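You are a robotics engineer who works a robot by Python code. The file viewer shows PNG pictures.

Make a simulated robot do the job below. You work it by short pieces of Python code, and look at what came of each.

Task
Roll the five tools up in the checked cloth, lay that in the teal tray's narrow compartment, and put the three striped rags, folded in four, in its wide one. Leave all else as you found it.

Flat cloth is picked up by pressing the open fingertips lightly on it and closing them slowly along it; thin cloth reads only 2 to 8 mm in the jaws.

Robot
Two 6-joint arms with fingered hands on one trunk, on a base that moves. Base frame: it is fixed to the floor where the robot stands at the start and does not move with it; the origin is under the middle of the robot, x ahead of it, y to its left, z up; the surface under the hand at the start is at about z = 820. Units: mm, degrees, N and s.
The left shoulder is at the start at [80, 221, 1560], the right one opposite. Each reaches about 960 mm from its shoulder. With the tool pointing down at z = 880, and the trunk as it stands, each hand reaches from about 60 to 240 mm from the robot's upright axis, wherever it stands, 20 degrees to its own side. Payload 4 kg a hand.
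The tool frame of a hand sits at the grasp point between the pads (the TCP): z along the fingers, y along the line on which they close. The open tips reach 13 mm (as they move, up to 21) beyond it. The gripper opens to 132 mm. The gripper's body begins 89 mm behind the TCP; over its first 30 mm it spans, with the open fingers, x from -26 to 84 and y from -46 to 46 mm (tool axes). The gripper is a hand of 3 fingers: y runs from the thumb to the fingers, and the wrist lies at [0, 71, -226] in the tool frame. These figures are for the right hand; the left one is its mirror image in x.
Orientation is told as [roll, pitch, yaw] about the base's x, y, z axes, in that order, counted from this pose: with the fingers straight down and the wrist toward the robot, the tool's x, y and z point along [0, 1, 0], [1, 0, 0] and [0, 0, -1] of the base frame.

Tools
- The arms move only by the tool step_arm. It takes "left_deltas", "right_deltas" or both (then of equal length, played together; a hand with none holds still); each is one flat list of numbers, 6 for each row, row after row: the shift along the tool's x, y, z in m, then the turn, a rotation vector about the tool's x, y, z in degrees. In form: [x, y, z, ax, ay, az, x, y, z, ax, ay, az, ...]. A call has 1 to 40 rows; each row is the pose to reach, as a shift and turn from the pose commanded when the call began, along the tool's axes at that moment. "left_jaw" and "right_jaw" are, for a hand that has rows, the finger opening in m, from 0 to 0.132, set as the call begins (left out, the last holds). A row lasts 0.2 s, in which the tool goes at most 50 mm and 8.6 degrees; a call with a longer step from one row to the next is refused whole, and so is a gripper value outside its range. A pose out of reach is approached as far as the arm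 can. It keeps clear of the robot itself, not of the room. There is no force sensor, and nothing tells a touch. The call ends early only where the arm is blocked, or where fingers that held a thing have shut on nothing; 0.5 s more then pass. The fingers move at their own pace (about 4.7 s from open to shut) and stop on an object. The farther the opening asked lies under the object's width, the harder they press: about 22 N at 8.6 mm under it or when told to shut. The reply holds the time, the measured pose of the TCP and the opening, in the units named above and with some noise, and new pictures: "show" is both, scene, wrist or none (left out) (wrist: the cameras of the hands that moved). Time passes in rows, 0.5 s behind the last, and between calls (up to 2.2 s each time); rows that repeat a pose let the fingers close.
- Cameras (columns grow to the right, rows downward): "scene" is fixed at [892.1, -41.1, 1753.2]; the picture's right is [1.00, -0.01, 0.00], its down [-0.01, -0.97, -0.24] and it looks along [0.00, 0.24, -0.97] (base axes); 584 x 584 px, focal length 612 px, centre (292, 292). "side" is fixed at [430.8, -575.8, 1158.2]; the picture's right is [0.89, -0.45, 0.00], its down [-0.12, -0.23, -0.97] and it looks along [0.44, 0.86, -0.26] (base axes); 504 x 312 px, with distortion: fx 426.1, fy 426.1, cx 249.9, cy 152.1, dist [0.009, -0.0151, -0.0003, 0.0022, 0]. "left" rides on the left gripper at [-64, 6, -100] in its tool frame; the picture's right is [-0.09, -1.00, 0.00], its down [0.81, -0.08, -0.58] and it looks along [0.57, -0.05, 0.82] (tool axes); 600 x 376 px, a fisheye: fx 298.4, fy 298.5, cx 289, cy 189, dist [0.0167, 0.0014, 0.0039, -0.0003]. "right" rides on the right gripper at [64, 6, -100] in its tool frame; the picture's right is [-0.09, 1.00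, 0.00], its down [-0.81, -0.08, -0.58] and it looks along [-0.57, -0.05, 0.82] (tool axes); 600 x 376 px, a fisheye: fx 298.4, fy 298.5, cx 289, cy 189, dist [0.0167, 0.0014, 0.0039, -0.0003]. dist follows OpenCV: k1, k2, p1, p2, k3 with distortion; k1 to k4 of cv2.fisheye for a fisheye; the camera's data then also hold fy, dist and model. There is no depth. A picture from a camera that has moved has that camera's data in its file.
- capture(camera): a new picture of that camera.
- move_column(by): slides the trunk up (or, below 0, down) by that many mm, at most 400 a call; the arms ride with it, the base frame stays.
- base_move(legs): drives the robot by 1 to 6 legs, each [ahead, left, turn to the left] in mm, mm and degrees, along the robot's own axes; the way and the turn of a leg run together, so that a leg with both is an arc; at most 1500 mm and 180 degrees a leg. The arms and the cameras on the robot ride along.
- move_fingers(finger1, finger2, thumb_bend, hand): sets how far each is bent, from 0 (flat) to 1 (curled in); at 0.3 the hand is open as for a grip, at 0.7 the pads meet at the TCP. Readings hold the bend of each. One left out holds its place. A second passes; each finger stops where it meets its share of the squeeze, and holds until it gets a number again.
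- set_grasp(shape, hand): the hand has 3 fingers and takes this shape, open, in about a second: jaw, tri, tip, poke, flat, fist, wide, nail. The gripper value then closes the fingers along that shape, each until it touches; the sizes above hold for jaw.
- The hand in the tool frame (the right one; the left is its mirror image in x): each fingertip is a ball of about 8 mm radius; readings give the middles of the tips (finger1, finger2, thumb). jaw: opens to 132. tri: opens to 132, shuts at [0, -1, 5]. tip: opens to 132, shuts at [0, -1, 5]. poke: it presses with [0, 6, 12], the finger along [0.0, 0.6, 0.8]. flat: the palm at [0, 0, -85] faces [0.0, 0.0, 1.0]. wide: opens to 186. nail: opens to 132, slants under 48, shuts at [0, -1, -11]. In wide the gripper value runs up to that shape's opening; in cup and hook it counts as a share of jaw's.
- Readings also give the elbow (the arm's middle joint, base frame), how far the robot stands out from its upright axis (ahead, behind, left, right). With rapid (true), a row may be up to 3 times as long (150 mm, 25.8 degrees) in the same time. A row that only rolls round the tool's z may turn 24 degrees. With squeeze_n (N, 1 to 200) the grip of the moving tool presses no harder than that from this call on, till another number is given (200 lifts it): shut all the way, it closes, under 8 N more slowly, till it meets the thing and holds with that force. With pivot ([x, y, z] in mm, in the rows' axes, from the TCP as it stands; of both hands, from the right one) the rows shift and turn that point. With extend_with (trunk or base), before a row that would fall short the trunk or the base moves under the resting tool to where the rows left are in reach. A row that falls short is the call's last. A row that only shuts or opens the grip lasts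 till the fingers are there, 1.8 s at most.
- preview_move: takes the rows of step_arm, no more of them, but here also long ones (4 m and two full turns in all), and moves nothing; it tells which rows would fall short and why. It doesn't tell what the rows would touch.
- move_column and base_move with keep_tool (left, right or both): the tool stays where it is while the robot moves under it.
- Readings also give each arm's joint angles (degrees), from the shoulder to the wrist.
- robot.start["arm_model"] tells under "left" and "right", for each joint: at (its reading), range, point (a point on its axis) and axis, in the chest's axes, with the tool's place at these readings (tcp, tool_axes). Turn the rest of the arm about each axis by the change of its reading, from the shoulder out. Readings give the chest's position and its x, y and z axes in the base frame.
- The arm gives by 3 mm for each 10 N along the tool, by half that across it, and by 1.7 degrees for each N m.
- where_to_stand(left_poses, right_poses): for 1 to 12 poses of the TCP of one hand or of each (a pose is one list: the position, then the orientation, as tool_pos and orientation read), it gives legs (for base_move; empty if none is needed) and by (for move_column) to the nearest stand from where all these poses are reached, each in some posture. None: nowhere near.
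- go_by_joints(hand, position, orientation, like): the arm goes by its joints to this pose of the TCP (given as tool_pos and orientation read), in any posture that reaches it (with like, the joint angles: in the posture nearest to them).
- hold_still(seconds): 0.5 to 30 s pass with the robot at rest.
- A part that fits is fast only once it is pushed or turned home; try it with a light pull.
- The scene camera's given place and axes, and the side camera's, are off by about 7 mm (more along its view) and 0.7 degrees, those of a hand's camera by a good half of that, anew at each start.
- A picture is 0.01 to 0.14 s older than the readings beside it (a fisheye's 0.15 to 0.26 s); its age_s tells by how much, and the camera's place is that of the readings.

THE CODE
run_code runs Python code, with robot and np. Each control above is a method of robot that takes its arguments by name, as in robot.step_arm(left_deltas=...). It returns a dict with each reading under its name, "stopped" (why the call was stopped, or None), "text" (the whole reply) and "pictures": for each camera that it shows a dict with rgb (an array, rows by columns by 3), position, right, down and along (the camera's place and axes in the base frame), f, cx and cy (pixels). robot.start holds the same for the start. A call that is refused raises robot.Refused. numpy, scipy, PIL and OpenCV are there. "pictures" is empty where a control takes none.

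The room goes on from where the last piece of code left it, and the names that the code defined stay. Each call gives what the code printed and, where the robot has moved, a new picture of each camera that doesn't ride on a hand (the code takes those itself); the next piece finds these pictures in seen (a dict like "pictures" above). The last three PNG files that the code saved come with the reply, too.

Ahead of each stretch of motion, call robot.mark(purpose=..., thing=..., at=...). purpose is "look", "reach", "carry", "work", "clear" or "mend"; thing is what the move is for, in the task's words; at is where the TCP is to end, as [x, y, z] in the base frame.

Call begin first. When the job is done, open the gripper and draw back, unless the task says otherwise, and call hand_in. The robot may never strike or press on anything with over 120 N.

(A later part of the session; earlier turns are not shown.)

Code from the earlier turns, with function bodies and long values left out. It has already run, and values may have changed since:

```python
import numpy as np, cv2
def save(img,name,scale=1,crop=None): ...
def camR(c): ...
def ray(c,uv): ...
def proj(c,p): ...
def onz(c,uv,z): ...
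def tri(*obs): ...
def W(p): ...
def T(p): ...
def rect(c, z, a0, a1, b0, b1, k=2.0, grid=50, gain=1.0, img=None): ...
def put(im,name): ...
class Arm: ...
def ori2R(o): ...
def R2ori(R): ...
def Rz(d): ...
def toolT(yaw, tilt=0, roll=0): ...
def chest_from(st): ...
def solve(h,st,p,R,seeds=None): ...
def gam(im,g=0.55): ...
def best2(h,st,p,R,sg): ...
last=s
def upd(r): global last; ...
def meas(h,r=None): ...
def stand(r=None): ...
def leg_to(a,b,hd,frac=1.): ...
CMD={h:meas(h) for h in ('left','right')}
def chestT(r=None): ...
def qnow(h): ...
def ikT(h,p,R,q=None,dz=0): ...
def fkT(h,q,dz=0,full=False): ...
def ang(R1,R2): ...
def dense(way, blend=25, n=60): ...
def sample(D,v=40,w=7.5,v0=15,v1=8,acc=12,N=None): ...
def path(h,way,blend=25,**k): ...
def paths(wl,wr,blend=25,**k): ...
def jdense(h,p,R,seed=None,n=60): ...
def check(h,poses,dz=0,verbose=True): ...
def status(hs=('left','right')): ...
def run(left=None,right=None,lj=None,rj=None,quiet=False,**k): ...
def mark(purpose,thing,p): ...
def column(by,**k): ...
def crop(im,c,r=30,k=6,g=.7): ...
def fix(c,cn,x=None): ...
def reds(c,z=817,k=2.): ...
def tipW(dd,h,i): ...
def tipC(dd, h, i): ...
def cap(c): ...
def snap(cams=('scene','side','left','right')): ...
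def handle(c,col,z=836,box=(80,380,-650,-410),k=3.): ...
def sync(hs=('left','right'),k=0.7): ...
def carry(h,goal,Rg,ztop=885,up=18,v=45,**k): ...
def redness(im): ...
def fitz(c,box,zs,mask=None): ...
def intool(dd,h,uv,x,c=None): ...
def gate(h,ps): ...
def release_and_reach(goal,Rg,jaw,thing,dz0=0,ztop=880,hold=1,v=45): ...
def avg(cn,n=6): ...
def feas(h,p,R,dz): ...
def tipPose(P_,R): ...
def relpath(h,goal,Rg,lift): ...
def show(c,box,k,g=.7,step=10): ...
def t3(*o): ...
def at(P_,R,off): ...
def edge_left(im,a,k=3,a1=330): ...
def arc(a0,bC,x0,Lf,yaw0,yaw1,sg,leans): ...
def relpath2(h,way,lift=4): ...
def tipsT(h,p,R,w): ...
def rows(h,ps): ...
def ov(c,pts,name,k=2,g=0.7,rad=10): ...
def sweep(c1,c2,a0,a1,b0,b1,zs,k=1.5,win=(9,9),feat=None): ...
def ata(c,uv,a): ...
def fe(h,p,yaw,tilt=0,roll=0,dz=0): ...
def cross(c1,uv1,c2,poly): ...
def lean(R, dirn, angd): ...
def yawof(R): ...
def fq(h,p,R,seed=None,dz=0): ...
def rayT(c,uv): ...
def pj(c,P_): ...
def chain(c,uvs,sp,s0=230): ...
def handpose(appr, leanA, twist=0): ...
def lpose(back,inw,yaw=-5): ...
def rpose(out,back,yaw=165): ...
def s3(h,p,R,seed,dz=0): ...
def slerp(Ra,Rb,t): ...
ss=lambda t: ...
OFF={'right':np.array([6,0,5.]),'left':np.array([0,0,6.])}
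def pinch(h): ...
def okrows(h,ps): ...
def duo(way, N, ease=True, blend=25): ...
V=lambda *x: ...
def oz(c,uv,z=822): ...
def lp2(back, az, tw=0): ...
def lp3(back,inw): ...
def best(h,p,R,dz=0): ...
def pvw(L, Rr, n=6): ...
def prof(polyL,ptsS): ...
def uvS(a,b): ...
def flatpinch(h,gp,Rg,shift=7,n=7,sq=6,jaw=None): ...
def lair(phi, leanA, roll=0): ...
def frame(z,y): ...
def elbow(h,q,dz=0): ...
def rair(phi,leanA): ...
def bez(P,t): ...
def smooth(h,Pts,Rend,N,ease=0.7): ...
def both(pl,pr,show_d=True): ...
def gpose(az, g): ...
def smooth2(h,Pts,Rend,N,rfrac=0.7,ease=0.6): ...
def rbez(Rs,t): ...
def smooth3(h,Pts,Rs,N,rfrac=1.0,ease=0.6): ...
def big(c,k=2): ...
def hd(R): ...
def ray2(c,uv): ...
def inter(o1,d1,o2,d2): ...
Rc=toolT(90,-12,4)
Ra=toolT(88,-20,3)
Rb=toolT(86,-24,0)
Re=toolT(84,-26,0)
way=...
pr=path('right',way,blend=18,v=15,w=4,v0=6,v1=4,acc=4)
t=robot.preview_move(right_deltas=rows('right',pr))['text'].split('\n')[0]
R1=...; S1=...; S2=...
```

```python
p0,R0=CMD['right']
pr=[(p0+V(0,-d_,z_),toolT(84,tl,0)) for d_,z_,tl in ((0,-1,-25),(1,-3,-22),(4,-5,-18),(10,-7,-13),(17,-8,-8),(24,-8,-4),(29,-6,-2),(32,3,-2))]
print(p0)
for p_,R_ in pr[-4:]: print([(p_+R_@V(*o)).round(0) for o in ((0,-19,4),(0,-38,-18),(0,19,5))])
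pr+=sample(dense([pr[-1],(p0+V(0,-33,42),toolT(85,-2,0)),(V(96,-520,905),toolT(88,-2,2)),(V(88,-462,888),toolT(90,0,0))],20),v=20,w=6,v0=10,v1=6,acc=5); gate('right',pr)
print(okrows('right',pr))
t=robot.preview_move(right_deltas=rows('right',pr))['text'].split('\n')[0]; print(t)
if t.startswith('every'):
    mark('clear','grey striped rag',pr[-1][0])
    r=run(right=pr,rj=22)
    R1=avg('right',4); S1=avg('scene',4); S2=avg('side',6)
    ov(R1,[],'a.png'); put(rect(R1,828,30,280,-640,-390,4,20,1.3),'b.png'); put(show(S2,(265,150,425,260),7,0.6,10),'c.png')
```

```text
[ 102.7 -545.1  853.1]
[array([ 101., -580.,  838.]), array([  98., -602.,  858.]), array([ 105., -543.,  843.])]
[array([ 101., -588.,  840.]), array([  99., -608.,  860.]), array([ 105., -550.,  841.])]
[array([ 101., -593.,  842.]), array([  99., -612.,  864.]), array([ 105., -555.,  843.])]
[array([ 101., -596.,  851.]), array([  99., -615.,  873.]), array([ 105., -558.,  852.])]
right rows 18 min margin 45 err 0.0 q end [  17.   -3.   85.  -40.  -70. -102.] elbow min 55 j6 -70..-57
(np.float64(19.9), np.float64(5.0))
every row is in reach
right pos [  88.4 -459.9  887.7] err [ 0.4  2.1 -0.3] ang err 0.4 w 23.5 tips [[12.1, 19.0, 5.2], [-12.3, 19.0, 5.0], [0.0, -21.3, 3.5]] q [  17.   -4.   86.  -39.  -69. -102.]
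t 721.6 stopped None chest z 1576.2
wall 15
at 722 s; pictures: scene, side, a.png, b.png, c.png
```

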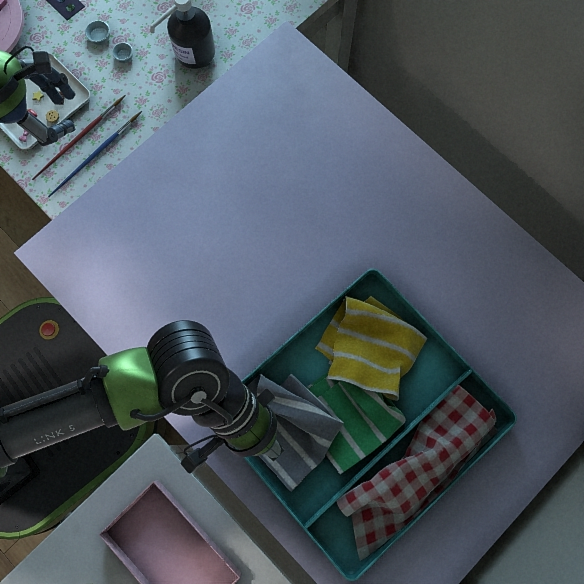

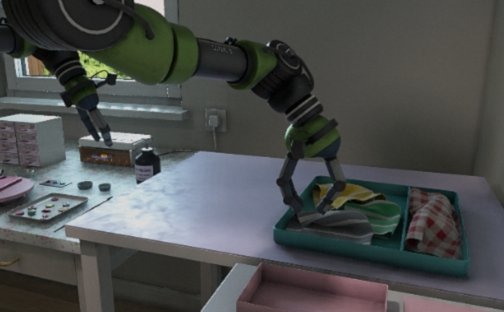

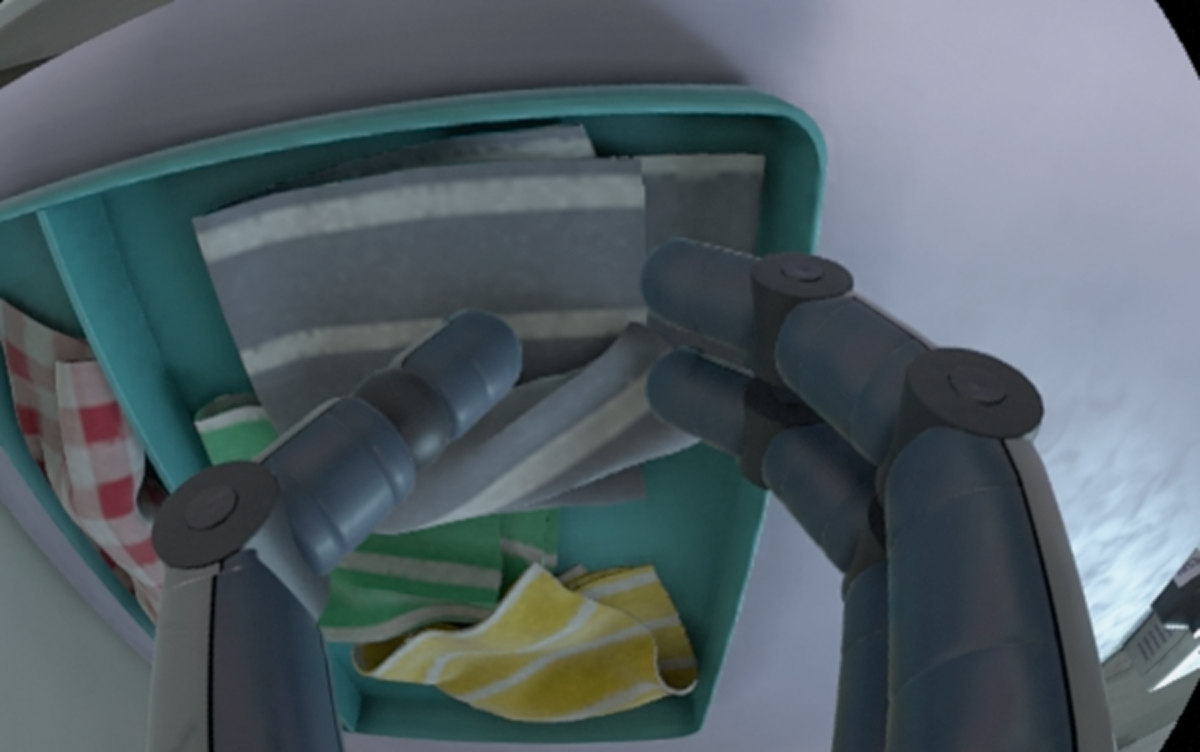

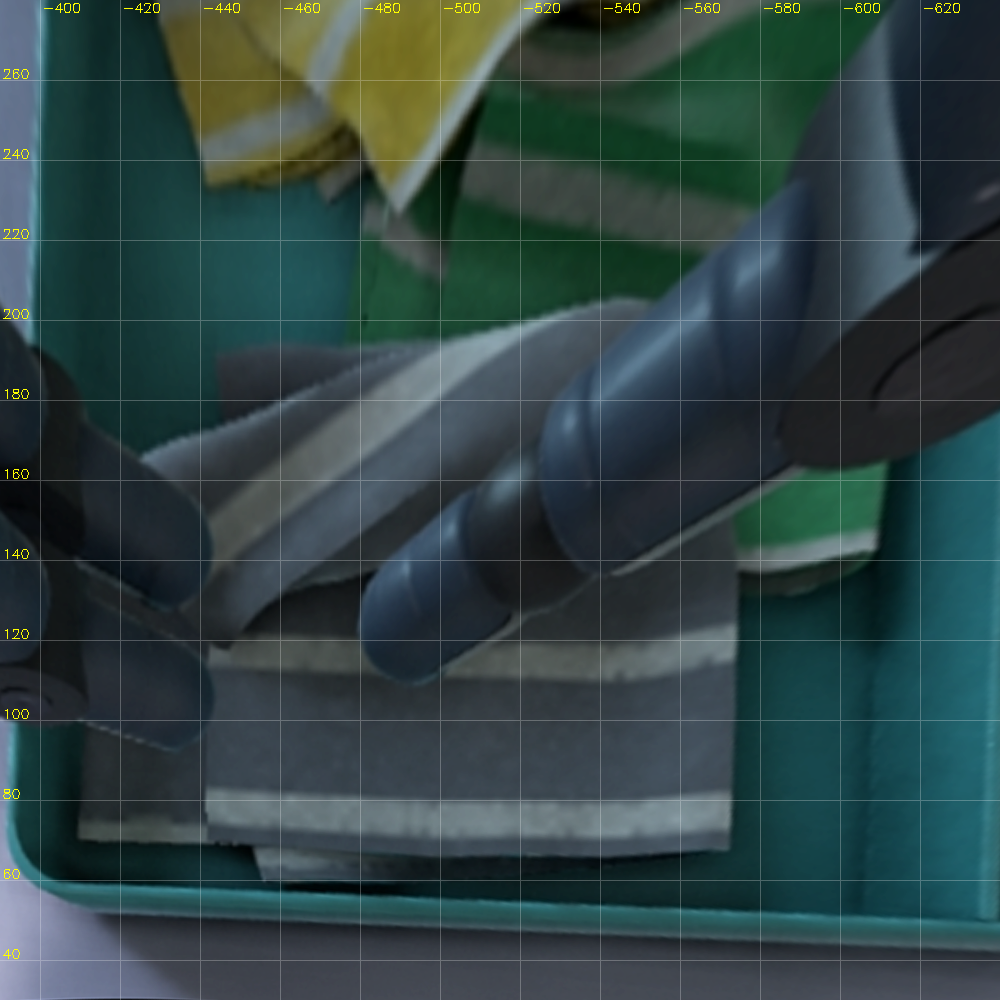

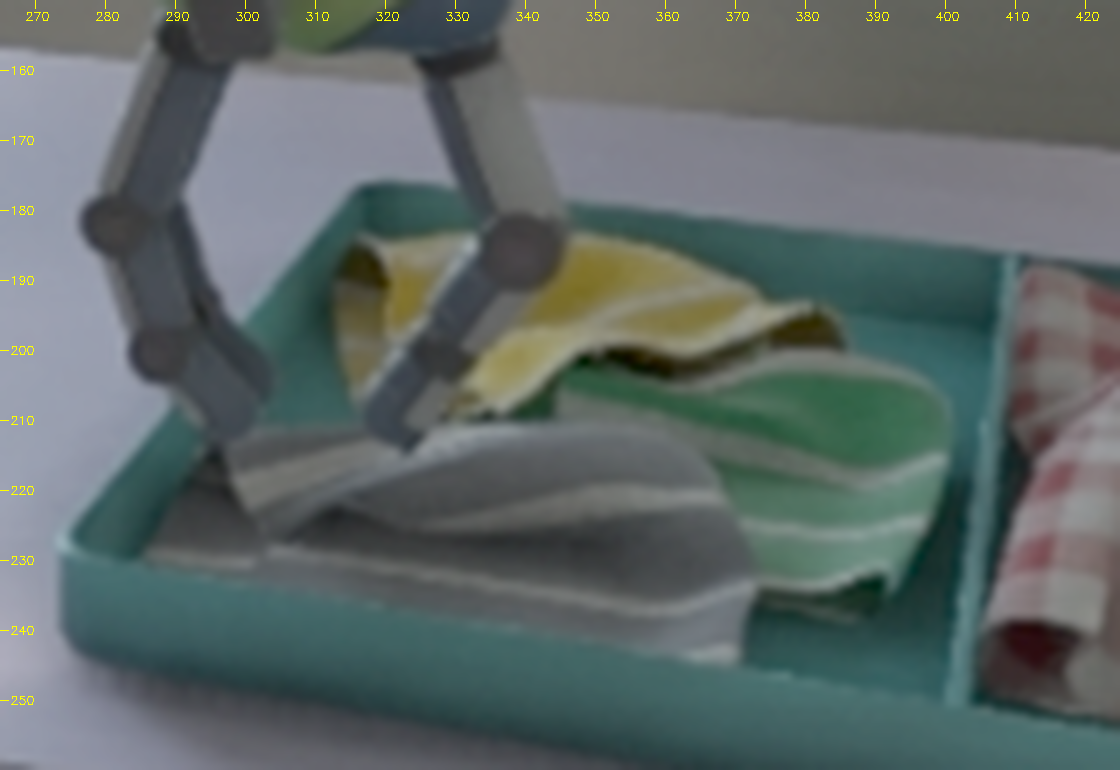

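```python
print('corner',t3((R1,(350,222)),(S2,(295,215))),'lip',t3((R1,(316,163)),(S2,(303,228))),'stripe5',t3((R1,(248,252)),(S2,(330,212))))
Rs=toolT(92,7,4)
way=[(V(86,-468,850),Rs),(V(98,-469,843),Rs),(V(135,-471,844.5),Rs),(V(165,-473,849),Rs),(V(176,-474,875),Rs),(V(172,-474,935),toolT(92,0,8))]
for p_,R_ in way: print([t_.round(0) for t_ in tipsT('right',p_,R_,22)])
pr=path('right',way,blend=10,v=13,w=4,v0=6,v1=8,acc=4); gate('right',pr)
t=robot.preview_move(right_deltas=rows('right',pr))['text'].split('\n')[0]; print(t,len(pr))
```

```text
corner (array([ 158.9, -423. ,  835.9]), [3.8, 3.8]) lip (array([ 117.1, -445.5,  830.3]), [1.3, 1.3]) stripe5 (array([ 159. , -488.4,  853.4]), [3.6, 3.6])
[array([  74., -450.,  842.]), array([  98., -449.,  844.]), array([  87., -487.,  848.])]
[array([  86., -451.,  835.]), array([ 110., -450.,  837.]), array([  99., -488.,  841.])]
[array([ 123., -453.,  836.]), array([ 147., -452.,  838.]), array([ 136., -490.,  843.])]
[array([ 153., -455.,  841.]), array([ 177., -454.,  843.]), array([ 166., -492.,  847.])]
[array([ 164., -456.,  867.]), array([ 188., -455.,  869.]), array([ 177., -493.,  873.])]
[array([ 160., -455.,  928.]), array([ 184., -455.,  932.]), array([ 173., -493.,  931.])]
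right rows 18 min margin 47 err 0.0 q end [  16.    3.   85.  -36.  -68. -103.] elbow min 65 j6 -68..-59
every row is in reach 18
at 722 s; pictures: scene, side
```

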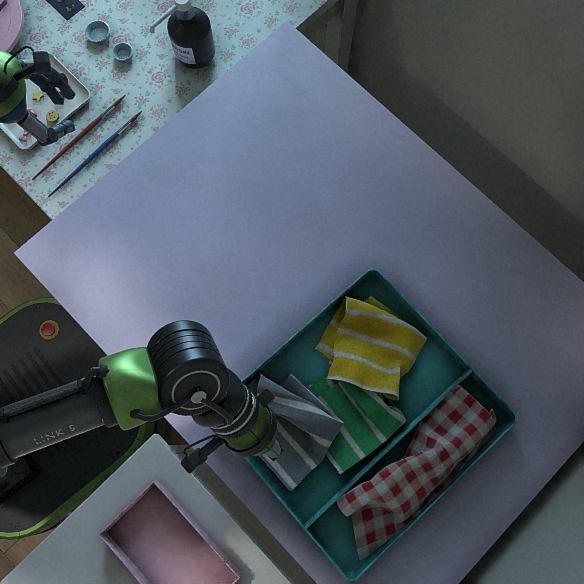

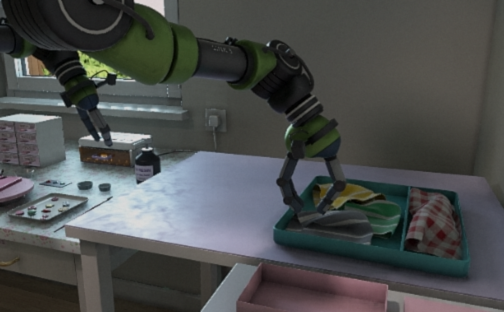

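```python
Rs=toolT(92,15,1)
way=[(V(86,-465,857),Rs),(V(98,-465,849.5),Rs),(V(135,-467,850.5),Rs),(V(163,-469,854),Rs),(V(174,-470,880),Rs),(V(170,-472,940),toolT(92,4,6))]
for p_,R_ in way: print([t_.round(0) for t_ in tipsT('right',p_,R_,22)],[(p_+R_@V(*o)).round(0) for o in ((0,38,-18),(0,50,-58))])
pr=path('right',way,blend=10,v=13,w=4,v0=6,v1=8,acc=4); gate('right',pr)
t=robot.preview_move(right_deltas=rows('right',pr))['text'].split('\n')[0]; print(t,len(pr))
```

```text
[array([  74., -448.,  847.]), array([  97., -447.,  847.]), array([  87., -484.,  858.])] [array([  84., -424.,  865.]), array([  83., -402.,  900.])]
[array([  86., -448.,  840.]), array([ 109., -447.,  840.]), array([  99., -484.,  851.])] [array([  96., -424.,  857.]), array([  95., -402.,  893.])]
[array([ 123., -450.,  841.]), array([ 146., -449.,  841.]), array([ 136., -486.,  852.])] [array([ 133., -426.,  858.]), array([ 132., -404.,  894.])]
[array([ 151., -452.,  844.]), array([ 174., -451.,  844.]), array([ 164., -488.,  855.])] [array([ 161., -428.,  862.]), array([ 160., -406.,  897.])]
[array([ 162., -453.,  870.]), array([ 185., -452.,  870.]), array([ 175., -489.,  881.])] [array([ 172., -429.,  888.]), array([ 171., -407.,  923.])]
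[array([ 158., -454.,  932.]), array([ 182., -453.,  935.]), array([ 171., -491.,  937.])] [array([ 167., -433.,  955.]), array([ 162., -418.,  994.])]
right rows 18 min margin 45 err 0.0 q end [  14.    3.   86.  -41.  -70. -101.] elbow min 62 j6 -70..-66
every row is in reach 18
at 722 s; pictures: scene, side
```

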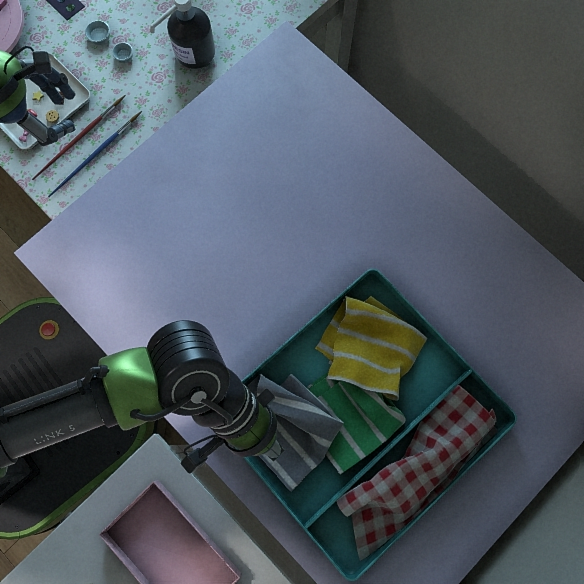

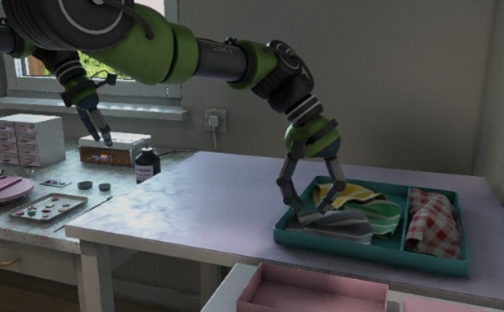

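```python
way=[(p_+V(0,-4,0),R_) for p_,R_ in way]
pr=path('right',way,blend=10,v=13,w=4,v0=6,v1=8,acc=4); gate('right',pr)
mark('work','grey striped rag',way[3][0])
r=run(right=pr)
R1=avg('right',4); S1=avg('scene',4); S2=avg('side',6)
ov(R1,[],'a.png'); put(rect(R1,828,30,400,-640,-390,3,20,1.3),'b.png'); put(show(S2,(265,150,425,260),7,0.6,10),'c.png')
```

```text
right rows 18 min margin 45 err 0.0 q end [  14.    3.   85.  -41.  -70. -101.] elbow min 62 j6 -70..-65
right pos [ 170.  -474.3  939.5] err [ 0.   1.7 -0.5] ang err 0.4 w 23.5 tips [[12.1, 19.0, 5.2], [-12.3, 19.0, 5.0], [0.0, -21.3, 3.5]] q [  14.    3.   86.  -41.  -70. -101.]
t 725.6 stopped None chest z 1576.2
wall 13
at 726 s; pictures: scene, side, a.png, b.png, c.png
```

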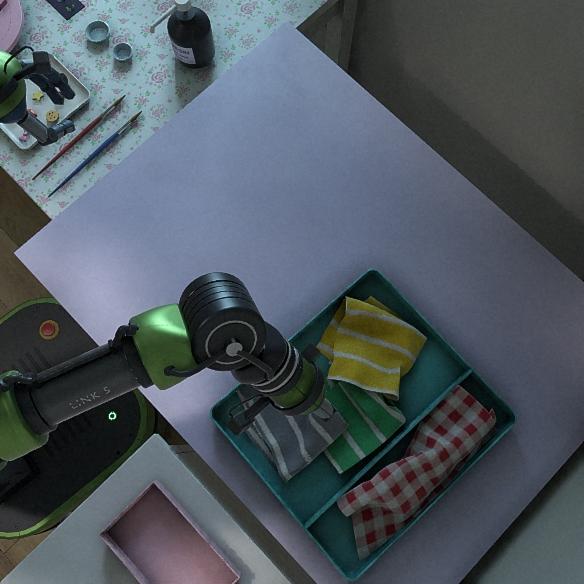

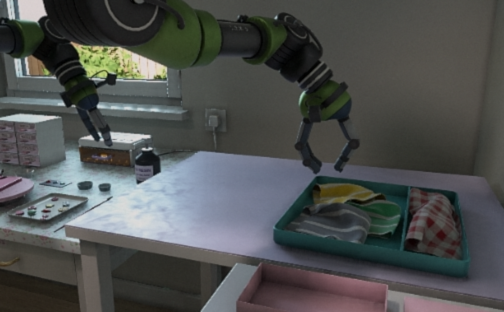

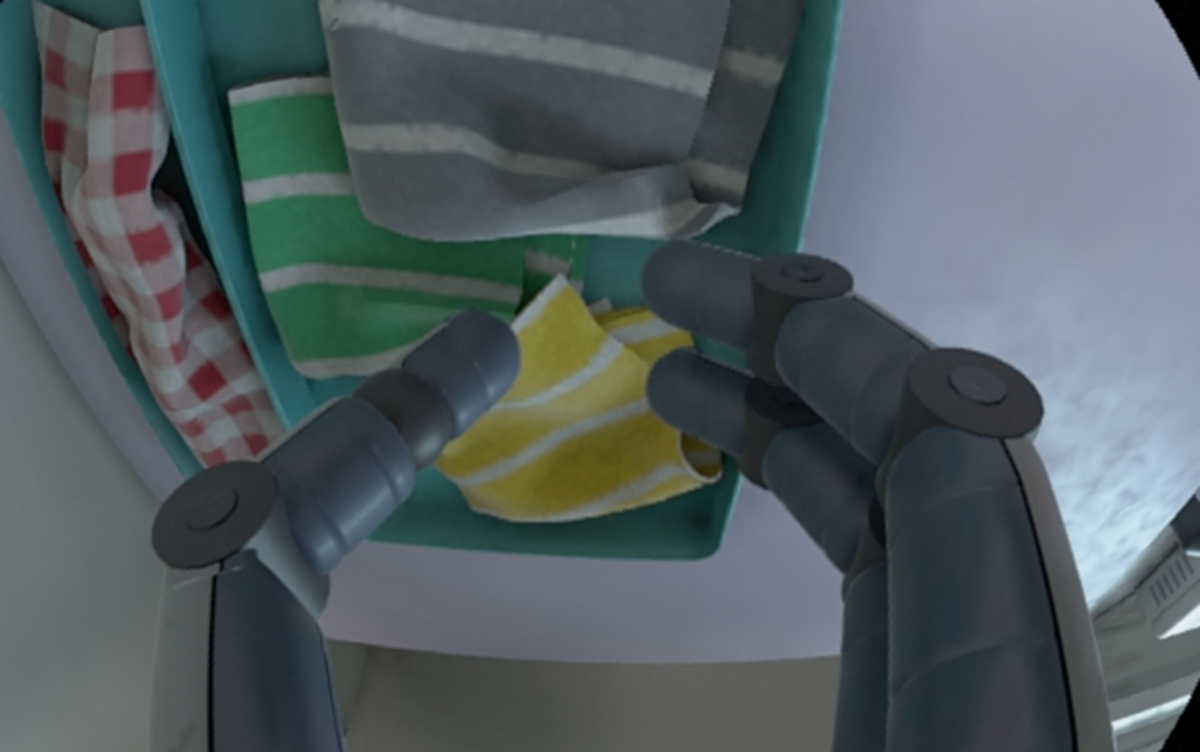

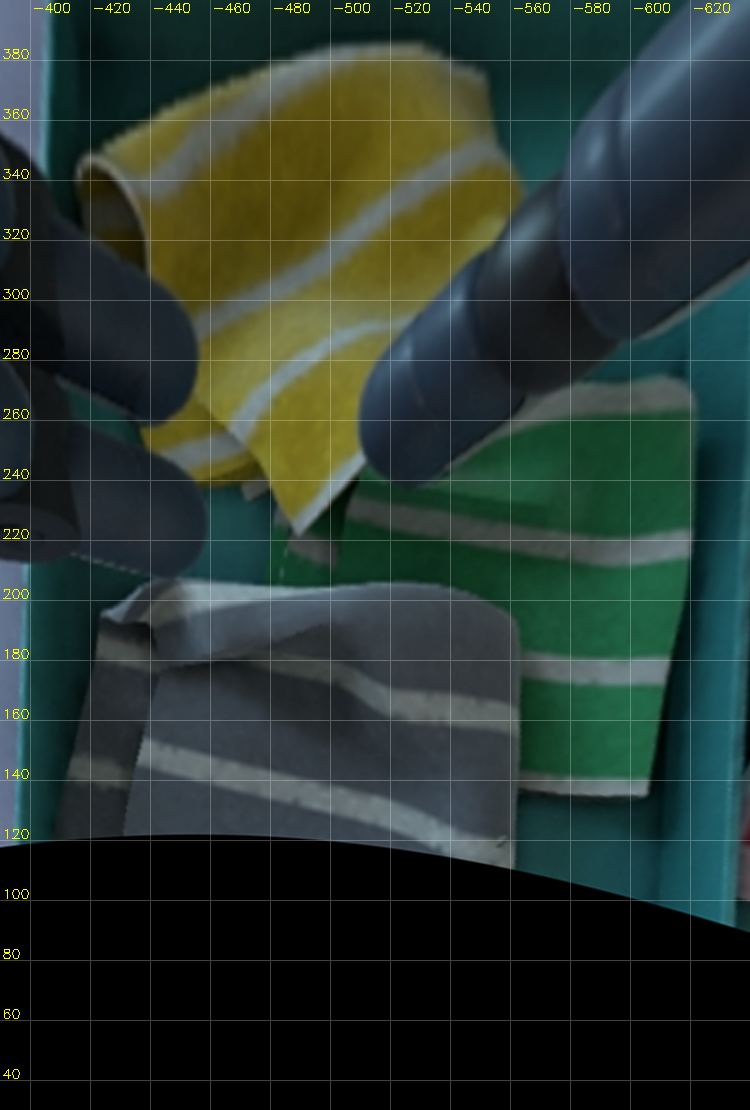

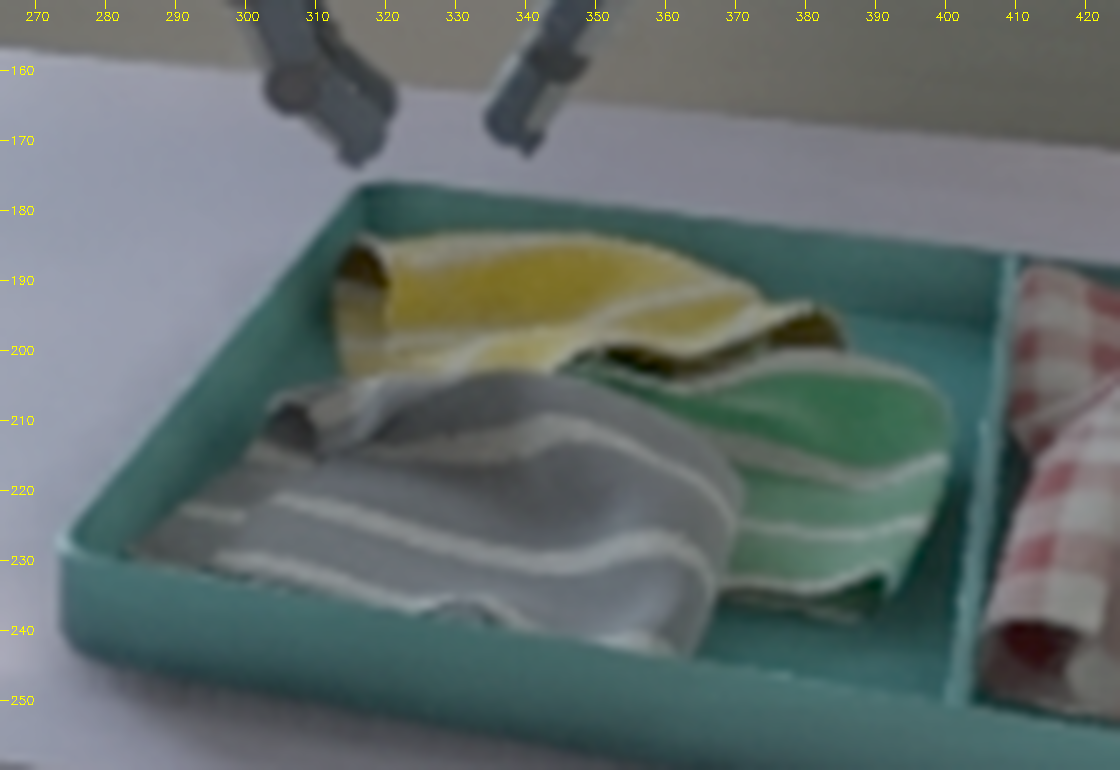

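```python
S1=avg('scene',8); S2=avg('side',8); L1=avg('left',4)
put(rect(S1,828,30,280,-640,-390,4,20,1.4),'a.png'); put(show(S2,(270,190,380,255),10,0.55,5),'b.png')
```

```text
at 726 s; pictures: a.png, b.png
```

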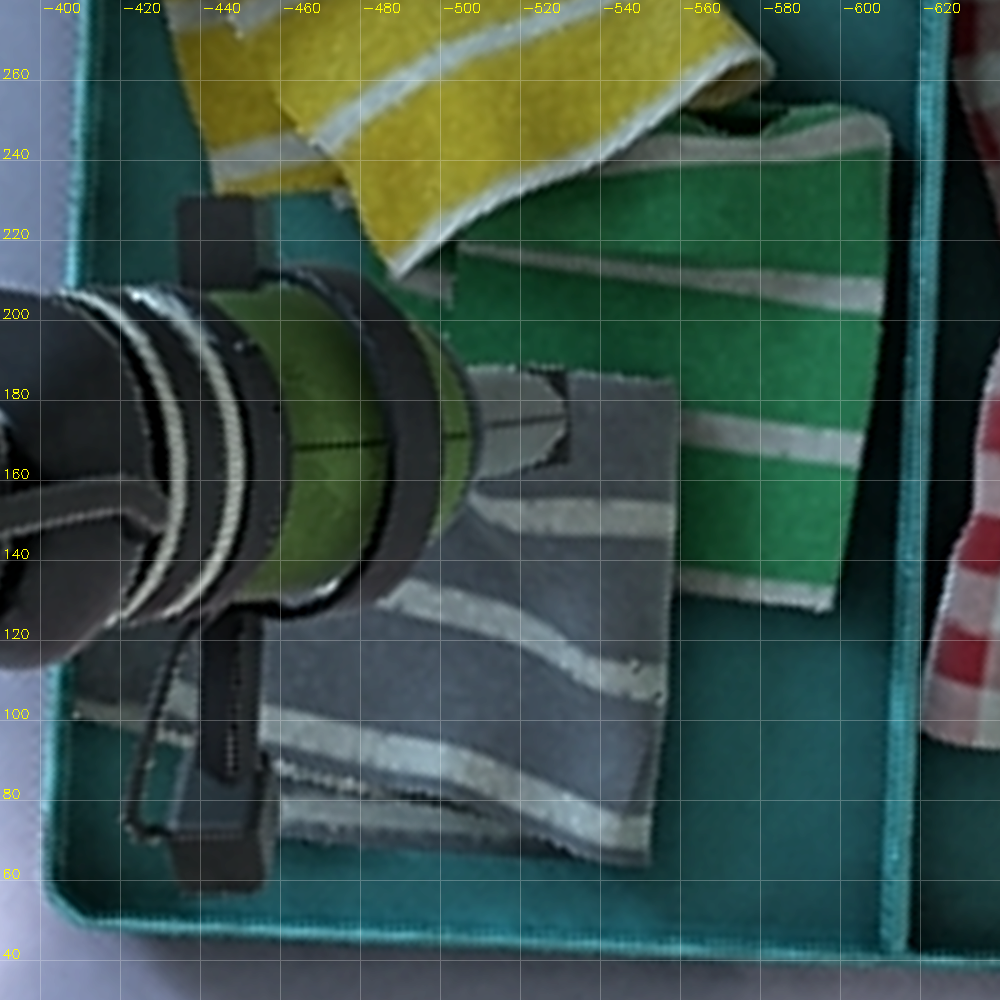

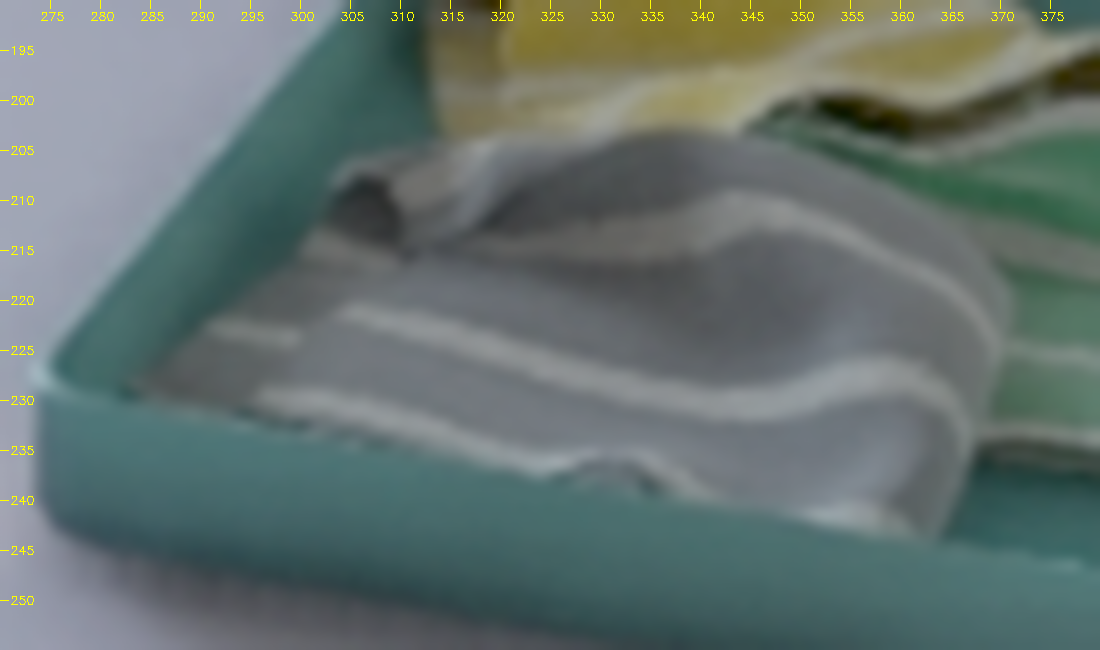

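```python
R1=avg('right',8); S1=avg('scene',10); S2=avg('side',10)
put(show(R1,(200,110,380,275),6.3,0.6,10),'a.png'); put(rect(S1,830,195,385,-610,-400,5.4,20,1.6),'b.png'); put(show(S2,(300,172,405,222),11,0.55,5),'c.png')
print('hump',t3((R1,(247,82)),(S2,(345,210))),'loop L',t3((R1,(367,104)),(S2,(303,209))))
print('Y far-left top',t3((R1,(357,241)),(S2,(316,184))),'Y top corner',t3((R1,(280.5,137)),(S1,(328,379))))
```

```text
hump (array([ 167.3, -508. ,  853.7]), [4.1, 4.1]) loop L (array([ 189.8, -427.8,  837.3]), [0.1, 0.1])
Y far-left top (array([ 324.6, -425.5,  846.7]), [2.4, 2.4]) Y top corner (array([ 209. , -488.9,  847.6]), [1.9, 1.9])
at 726 s; pictures: a.png, b.png, c.png
```

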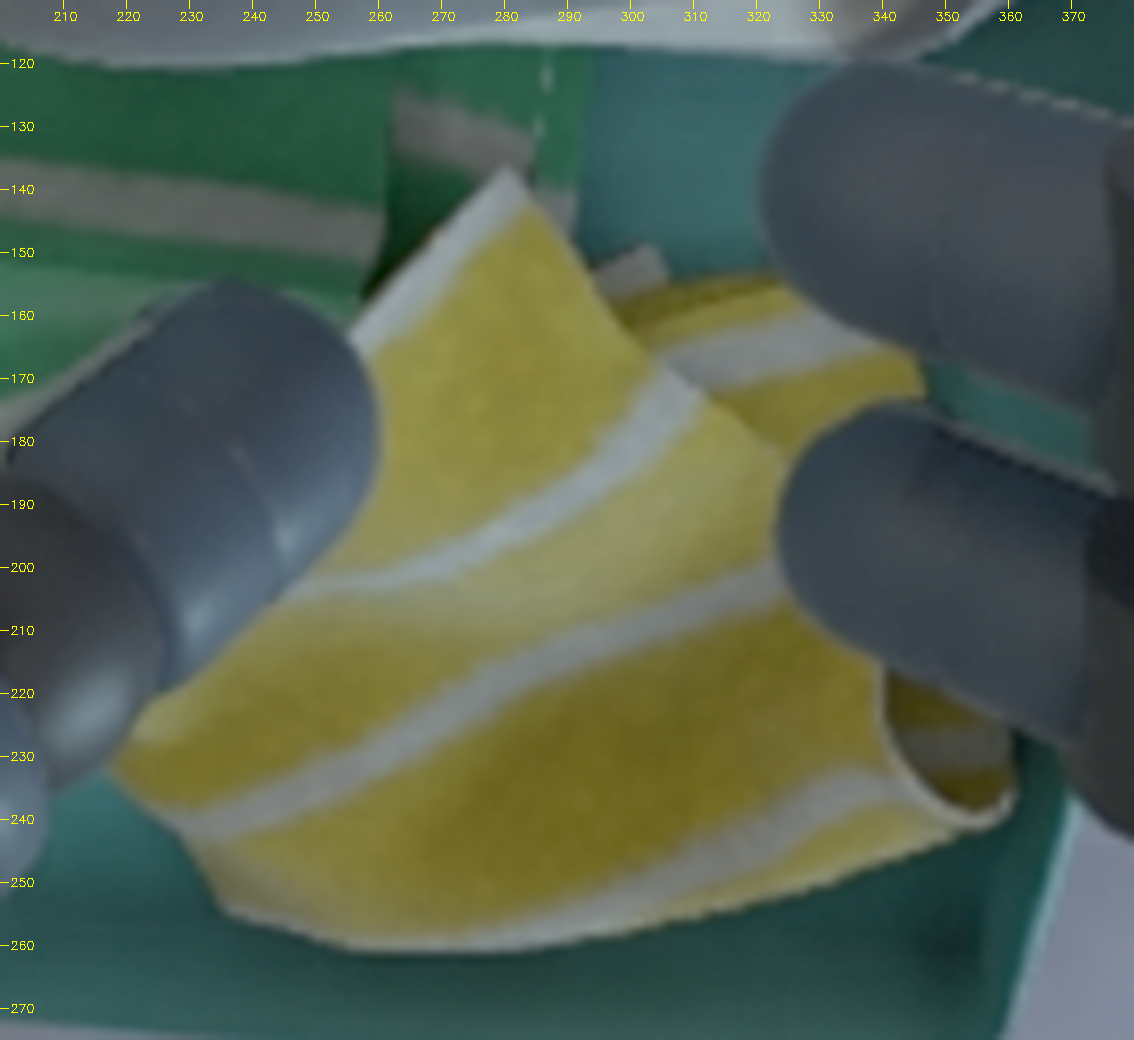

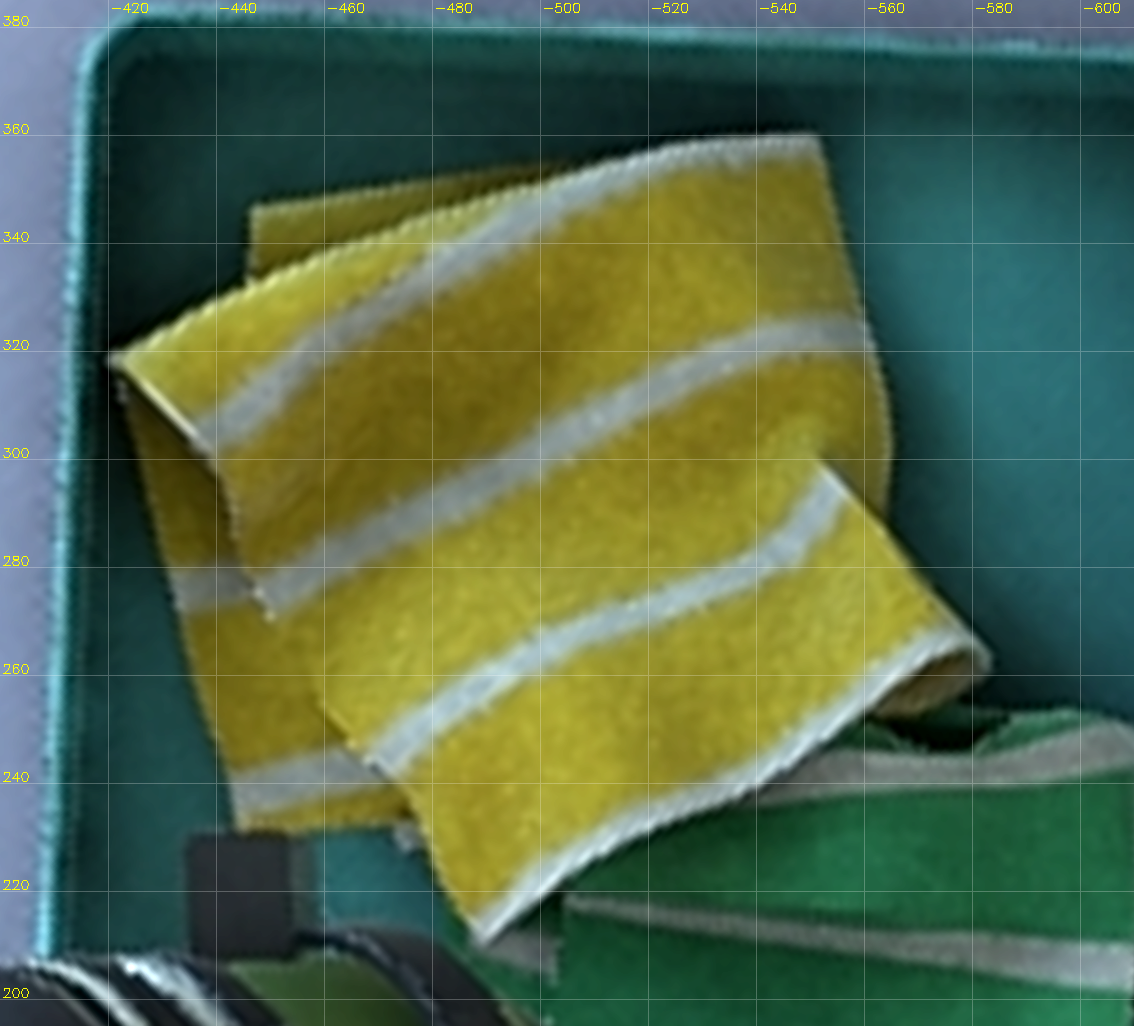

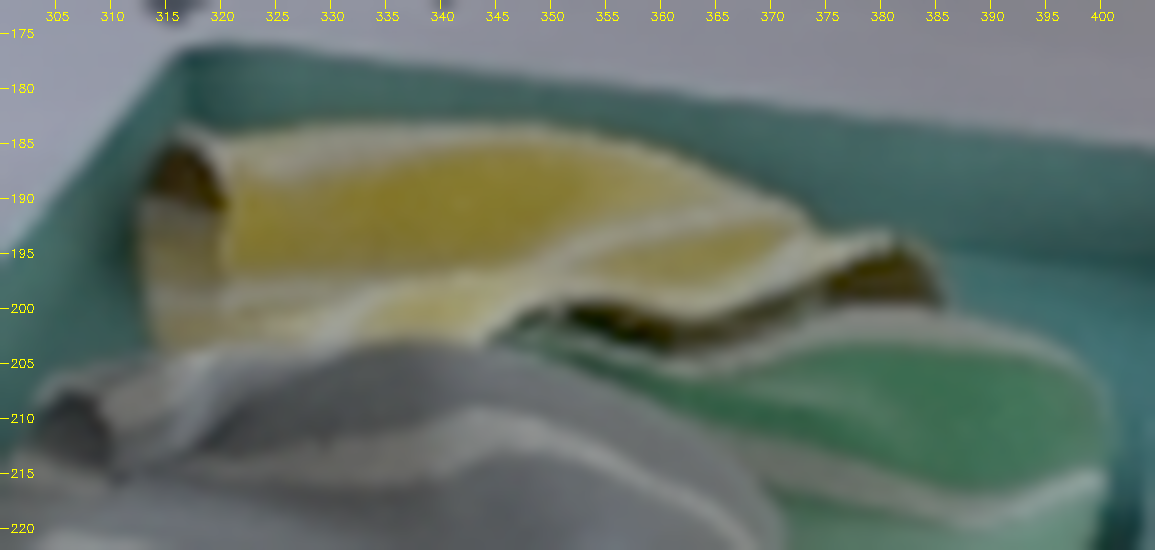

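```python
F1=V(12,23,5)
Ry=toolT(90,18,20)
y0=V(238,-449,833.6); y1=V(233,-465,833.6)
for q in (y0,y1):
    p_=at(q,Ry,F1)[0]; print(p_.round(0),[t_.round(0) for t_ in tipsT('right',p_,Ry,30)],[(p_+Ry@V(*o)).round(0) for o in ((12,40,-16),(12,52,-58),(-12,40,-16),(84,0,-100))],s3('right',p_,Ry,None))
Rgr=toolT(90,12,20)
for q in (V(128,-441,833.8),V(105,-448,833.8)):
    p_=at(q,Rgr,F1)[0]; print(p_.round(0),[t_.round(0) for t_ in tipsT('right',p_,Rgr,30)],[(p_+Rgr@V(*o)).round(0) for o in ((12,40,-16),(12,52,-58),(-12,40,-16),(84,0,-100))],s3('right',p_,Rgr,None))
pr=path('right',[at(y0+V(-4,-2,22),Ry,F1)],v=16,w=5,v0=6,v1=5,acc=5); gate('right',pr)
print(robot.preview_move(right_deltas=rows('right',pr+[at(y0,Ry,F1),at(y1,Ry,F1)]))['text'].split('\n')[0])
```

```text
[ 248. -468.  849.] [array([ 238., -449.,  834.]), array([ 261., -446.,  841.]), array([ 249., -491.,  853.])] [array([ 231., -427.,  847.]), array([ 216., -403.,  881.]), array([ 253., -424.,  855.]), array([ 134., -448.,  911.])] 48/-73/-54/-53
[ 243. -484.  849.] [array([ 233., -465.,  834.]), array([ 256., -462.,  841.]), array([ 244., -507.,  853.])] [array([ 226., -443.,  847.]), array([ 211., -419.,  881.]), array([ 248., -440.,  855.]), array([ 129., -464.,  911.])] 49/-73/-52/-54
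[ 138. -462.  847.] [array([ 128., -441.,  834.]), array([ 151., -439.,  842.]), array([ 139., -485.,  848.])] [array([ 121., -420.,  850.]), array([ 106., -400.,  886.]), array([ 143., -419.,  858.]), array([  24., -448.,  911.])] 74/-62/-49/-67
[ 115. -469.  847.] [array([ 105., -448.,  834.]), array([ 128., -446.,  842.]), array([ 116., -492.,  848.])] [array([  98., -427.,  850.]), array([  83., -407.,  886.]), array([ 120., -426.,  858.]), array([   1., -455.,  911.])] 77/-62/-47/-68
right rows 9 min margin 46 err 0.0 q end [  6.  11.  57. -69. -55. -60.] elbow min 57 j6 -69..-55
every row is in reach
at 726 s; pictures: scene, side
```

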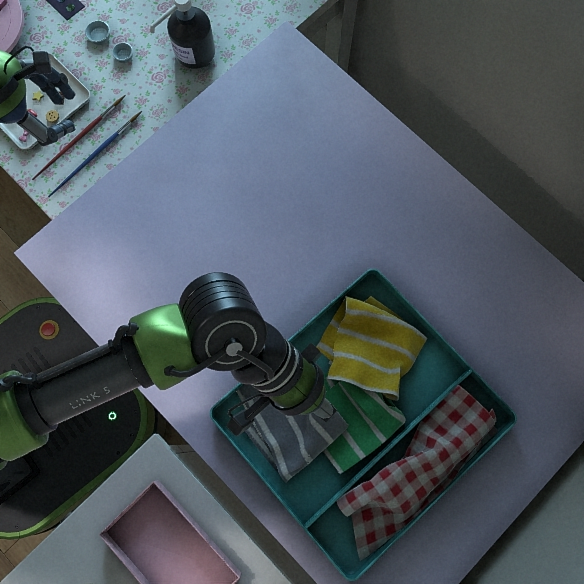

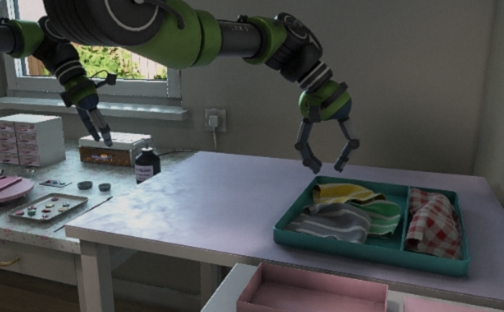

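```python
Ry=toolT(90,17,25)
pr=path('right',[at(y0+V(-3,-2,20),Ry,F1)],v=16,w=5,v0=6,v1=5,acc=5); gate('right',pr)
mark('mend','yellow striped rag',at(y0,Ry,F1)[0])
r=run(right=pr,rj=30)
R1=avg('right',6); S2=avg('side',6)
ov(R1,[y0-V(0,0,8),y1-V(0,0,8)],'a.png'); put(rect(R1,826,200,300,-510,-410,10,10,1.5),'b.png'); put(show(S2,(270,150,400,240),8,0.6,10),'c.png')
p,Rm=meas('right'); print([(p+Rm@np.array(t_)).round(1) for t_ in last['right_fingertips']])
```

```text
right rows 9 min margin 46 err 0.0 q end [  7.   8.  59. -71. -51. -56.] elbow min 59 j6 -69..-51
right pos [ 244.4 -468.2  869.1] err [ 0.6  2.  -0.4] ang err 0.2 w 30.4 tips [[12.5, 22.8, 5.3], [-12.4, 22.9, 4.6], [0.2, -23.3, 3.7]] q [  7.   7.  60. -71. -50. -56.]
t 727.9 stopped None chest z 1576.2
wall 3
[array([ 235.3, -449.3,  852.8]), array([ 257.5, -446. ,  863.5]), array([ 245.8, -491.5,  872.6])]
at 728 s; pictures: scene, side, a.png, b.png, c.png
```

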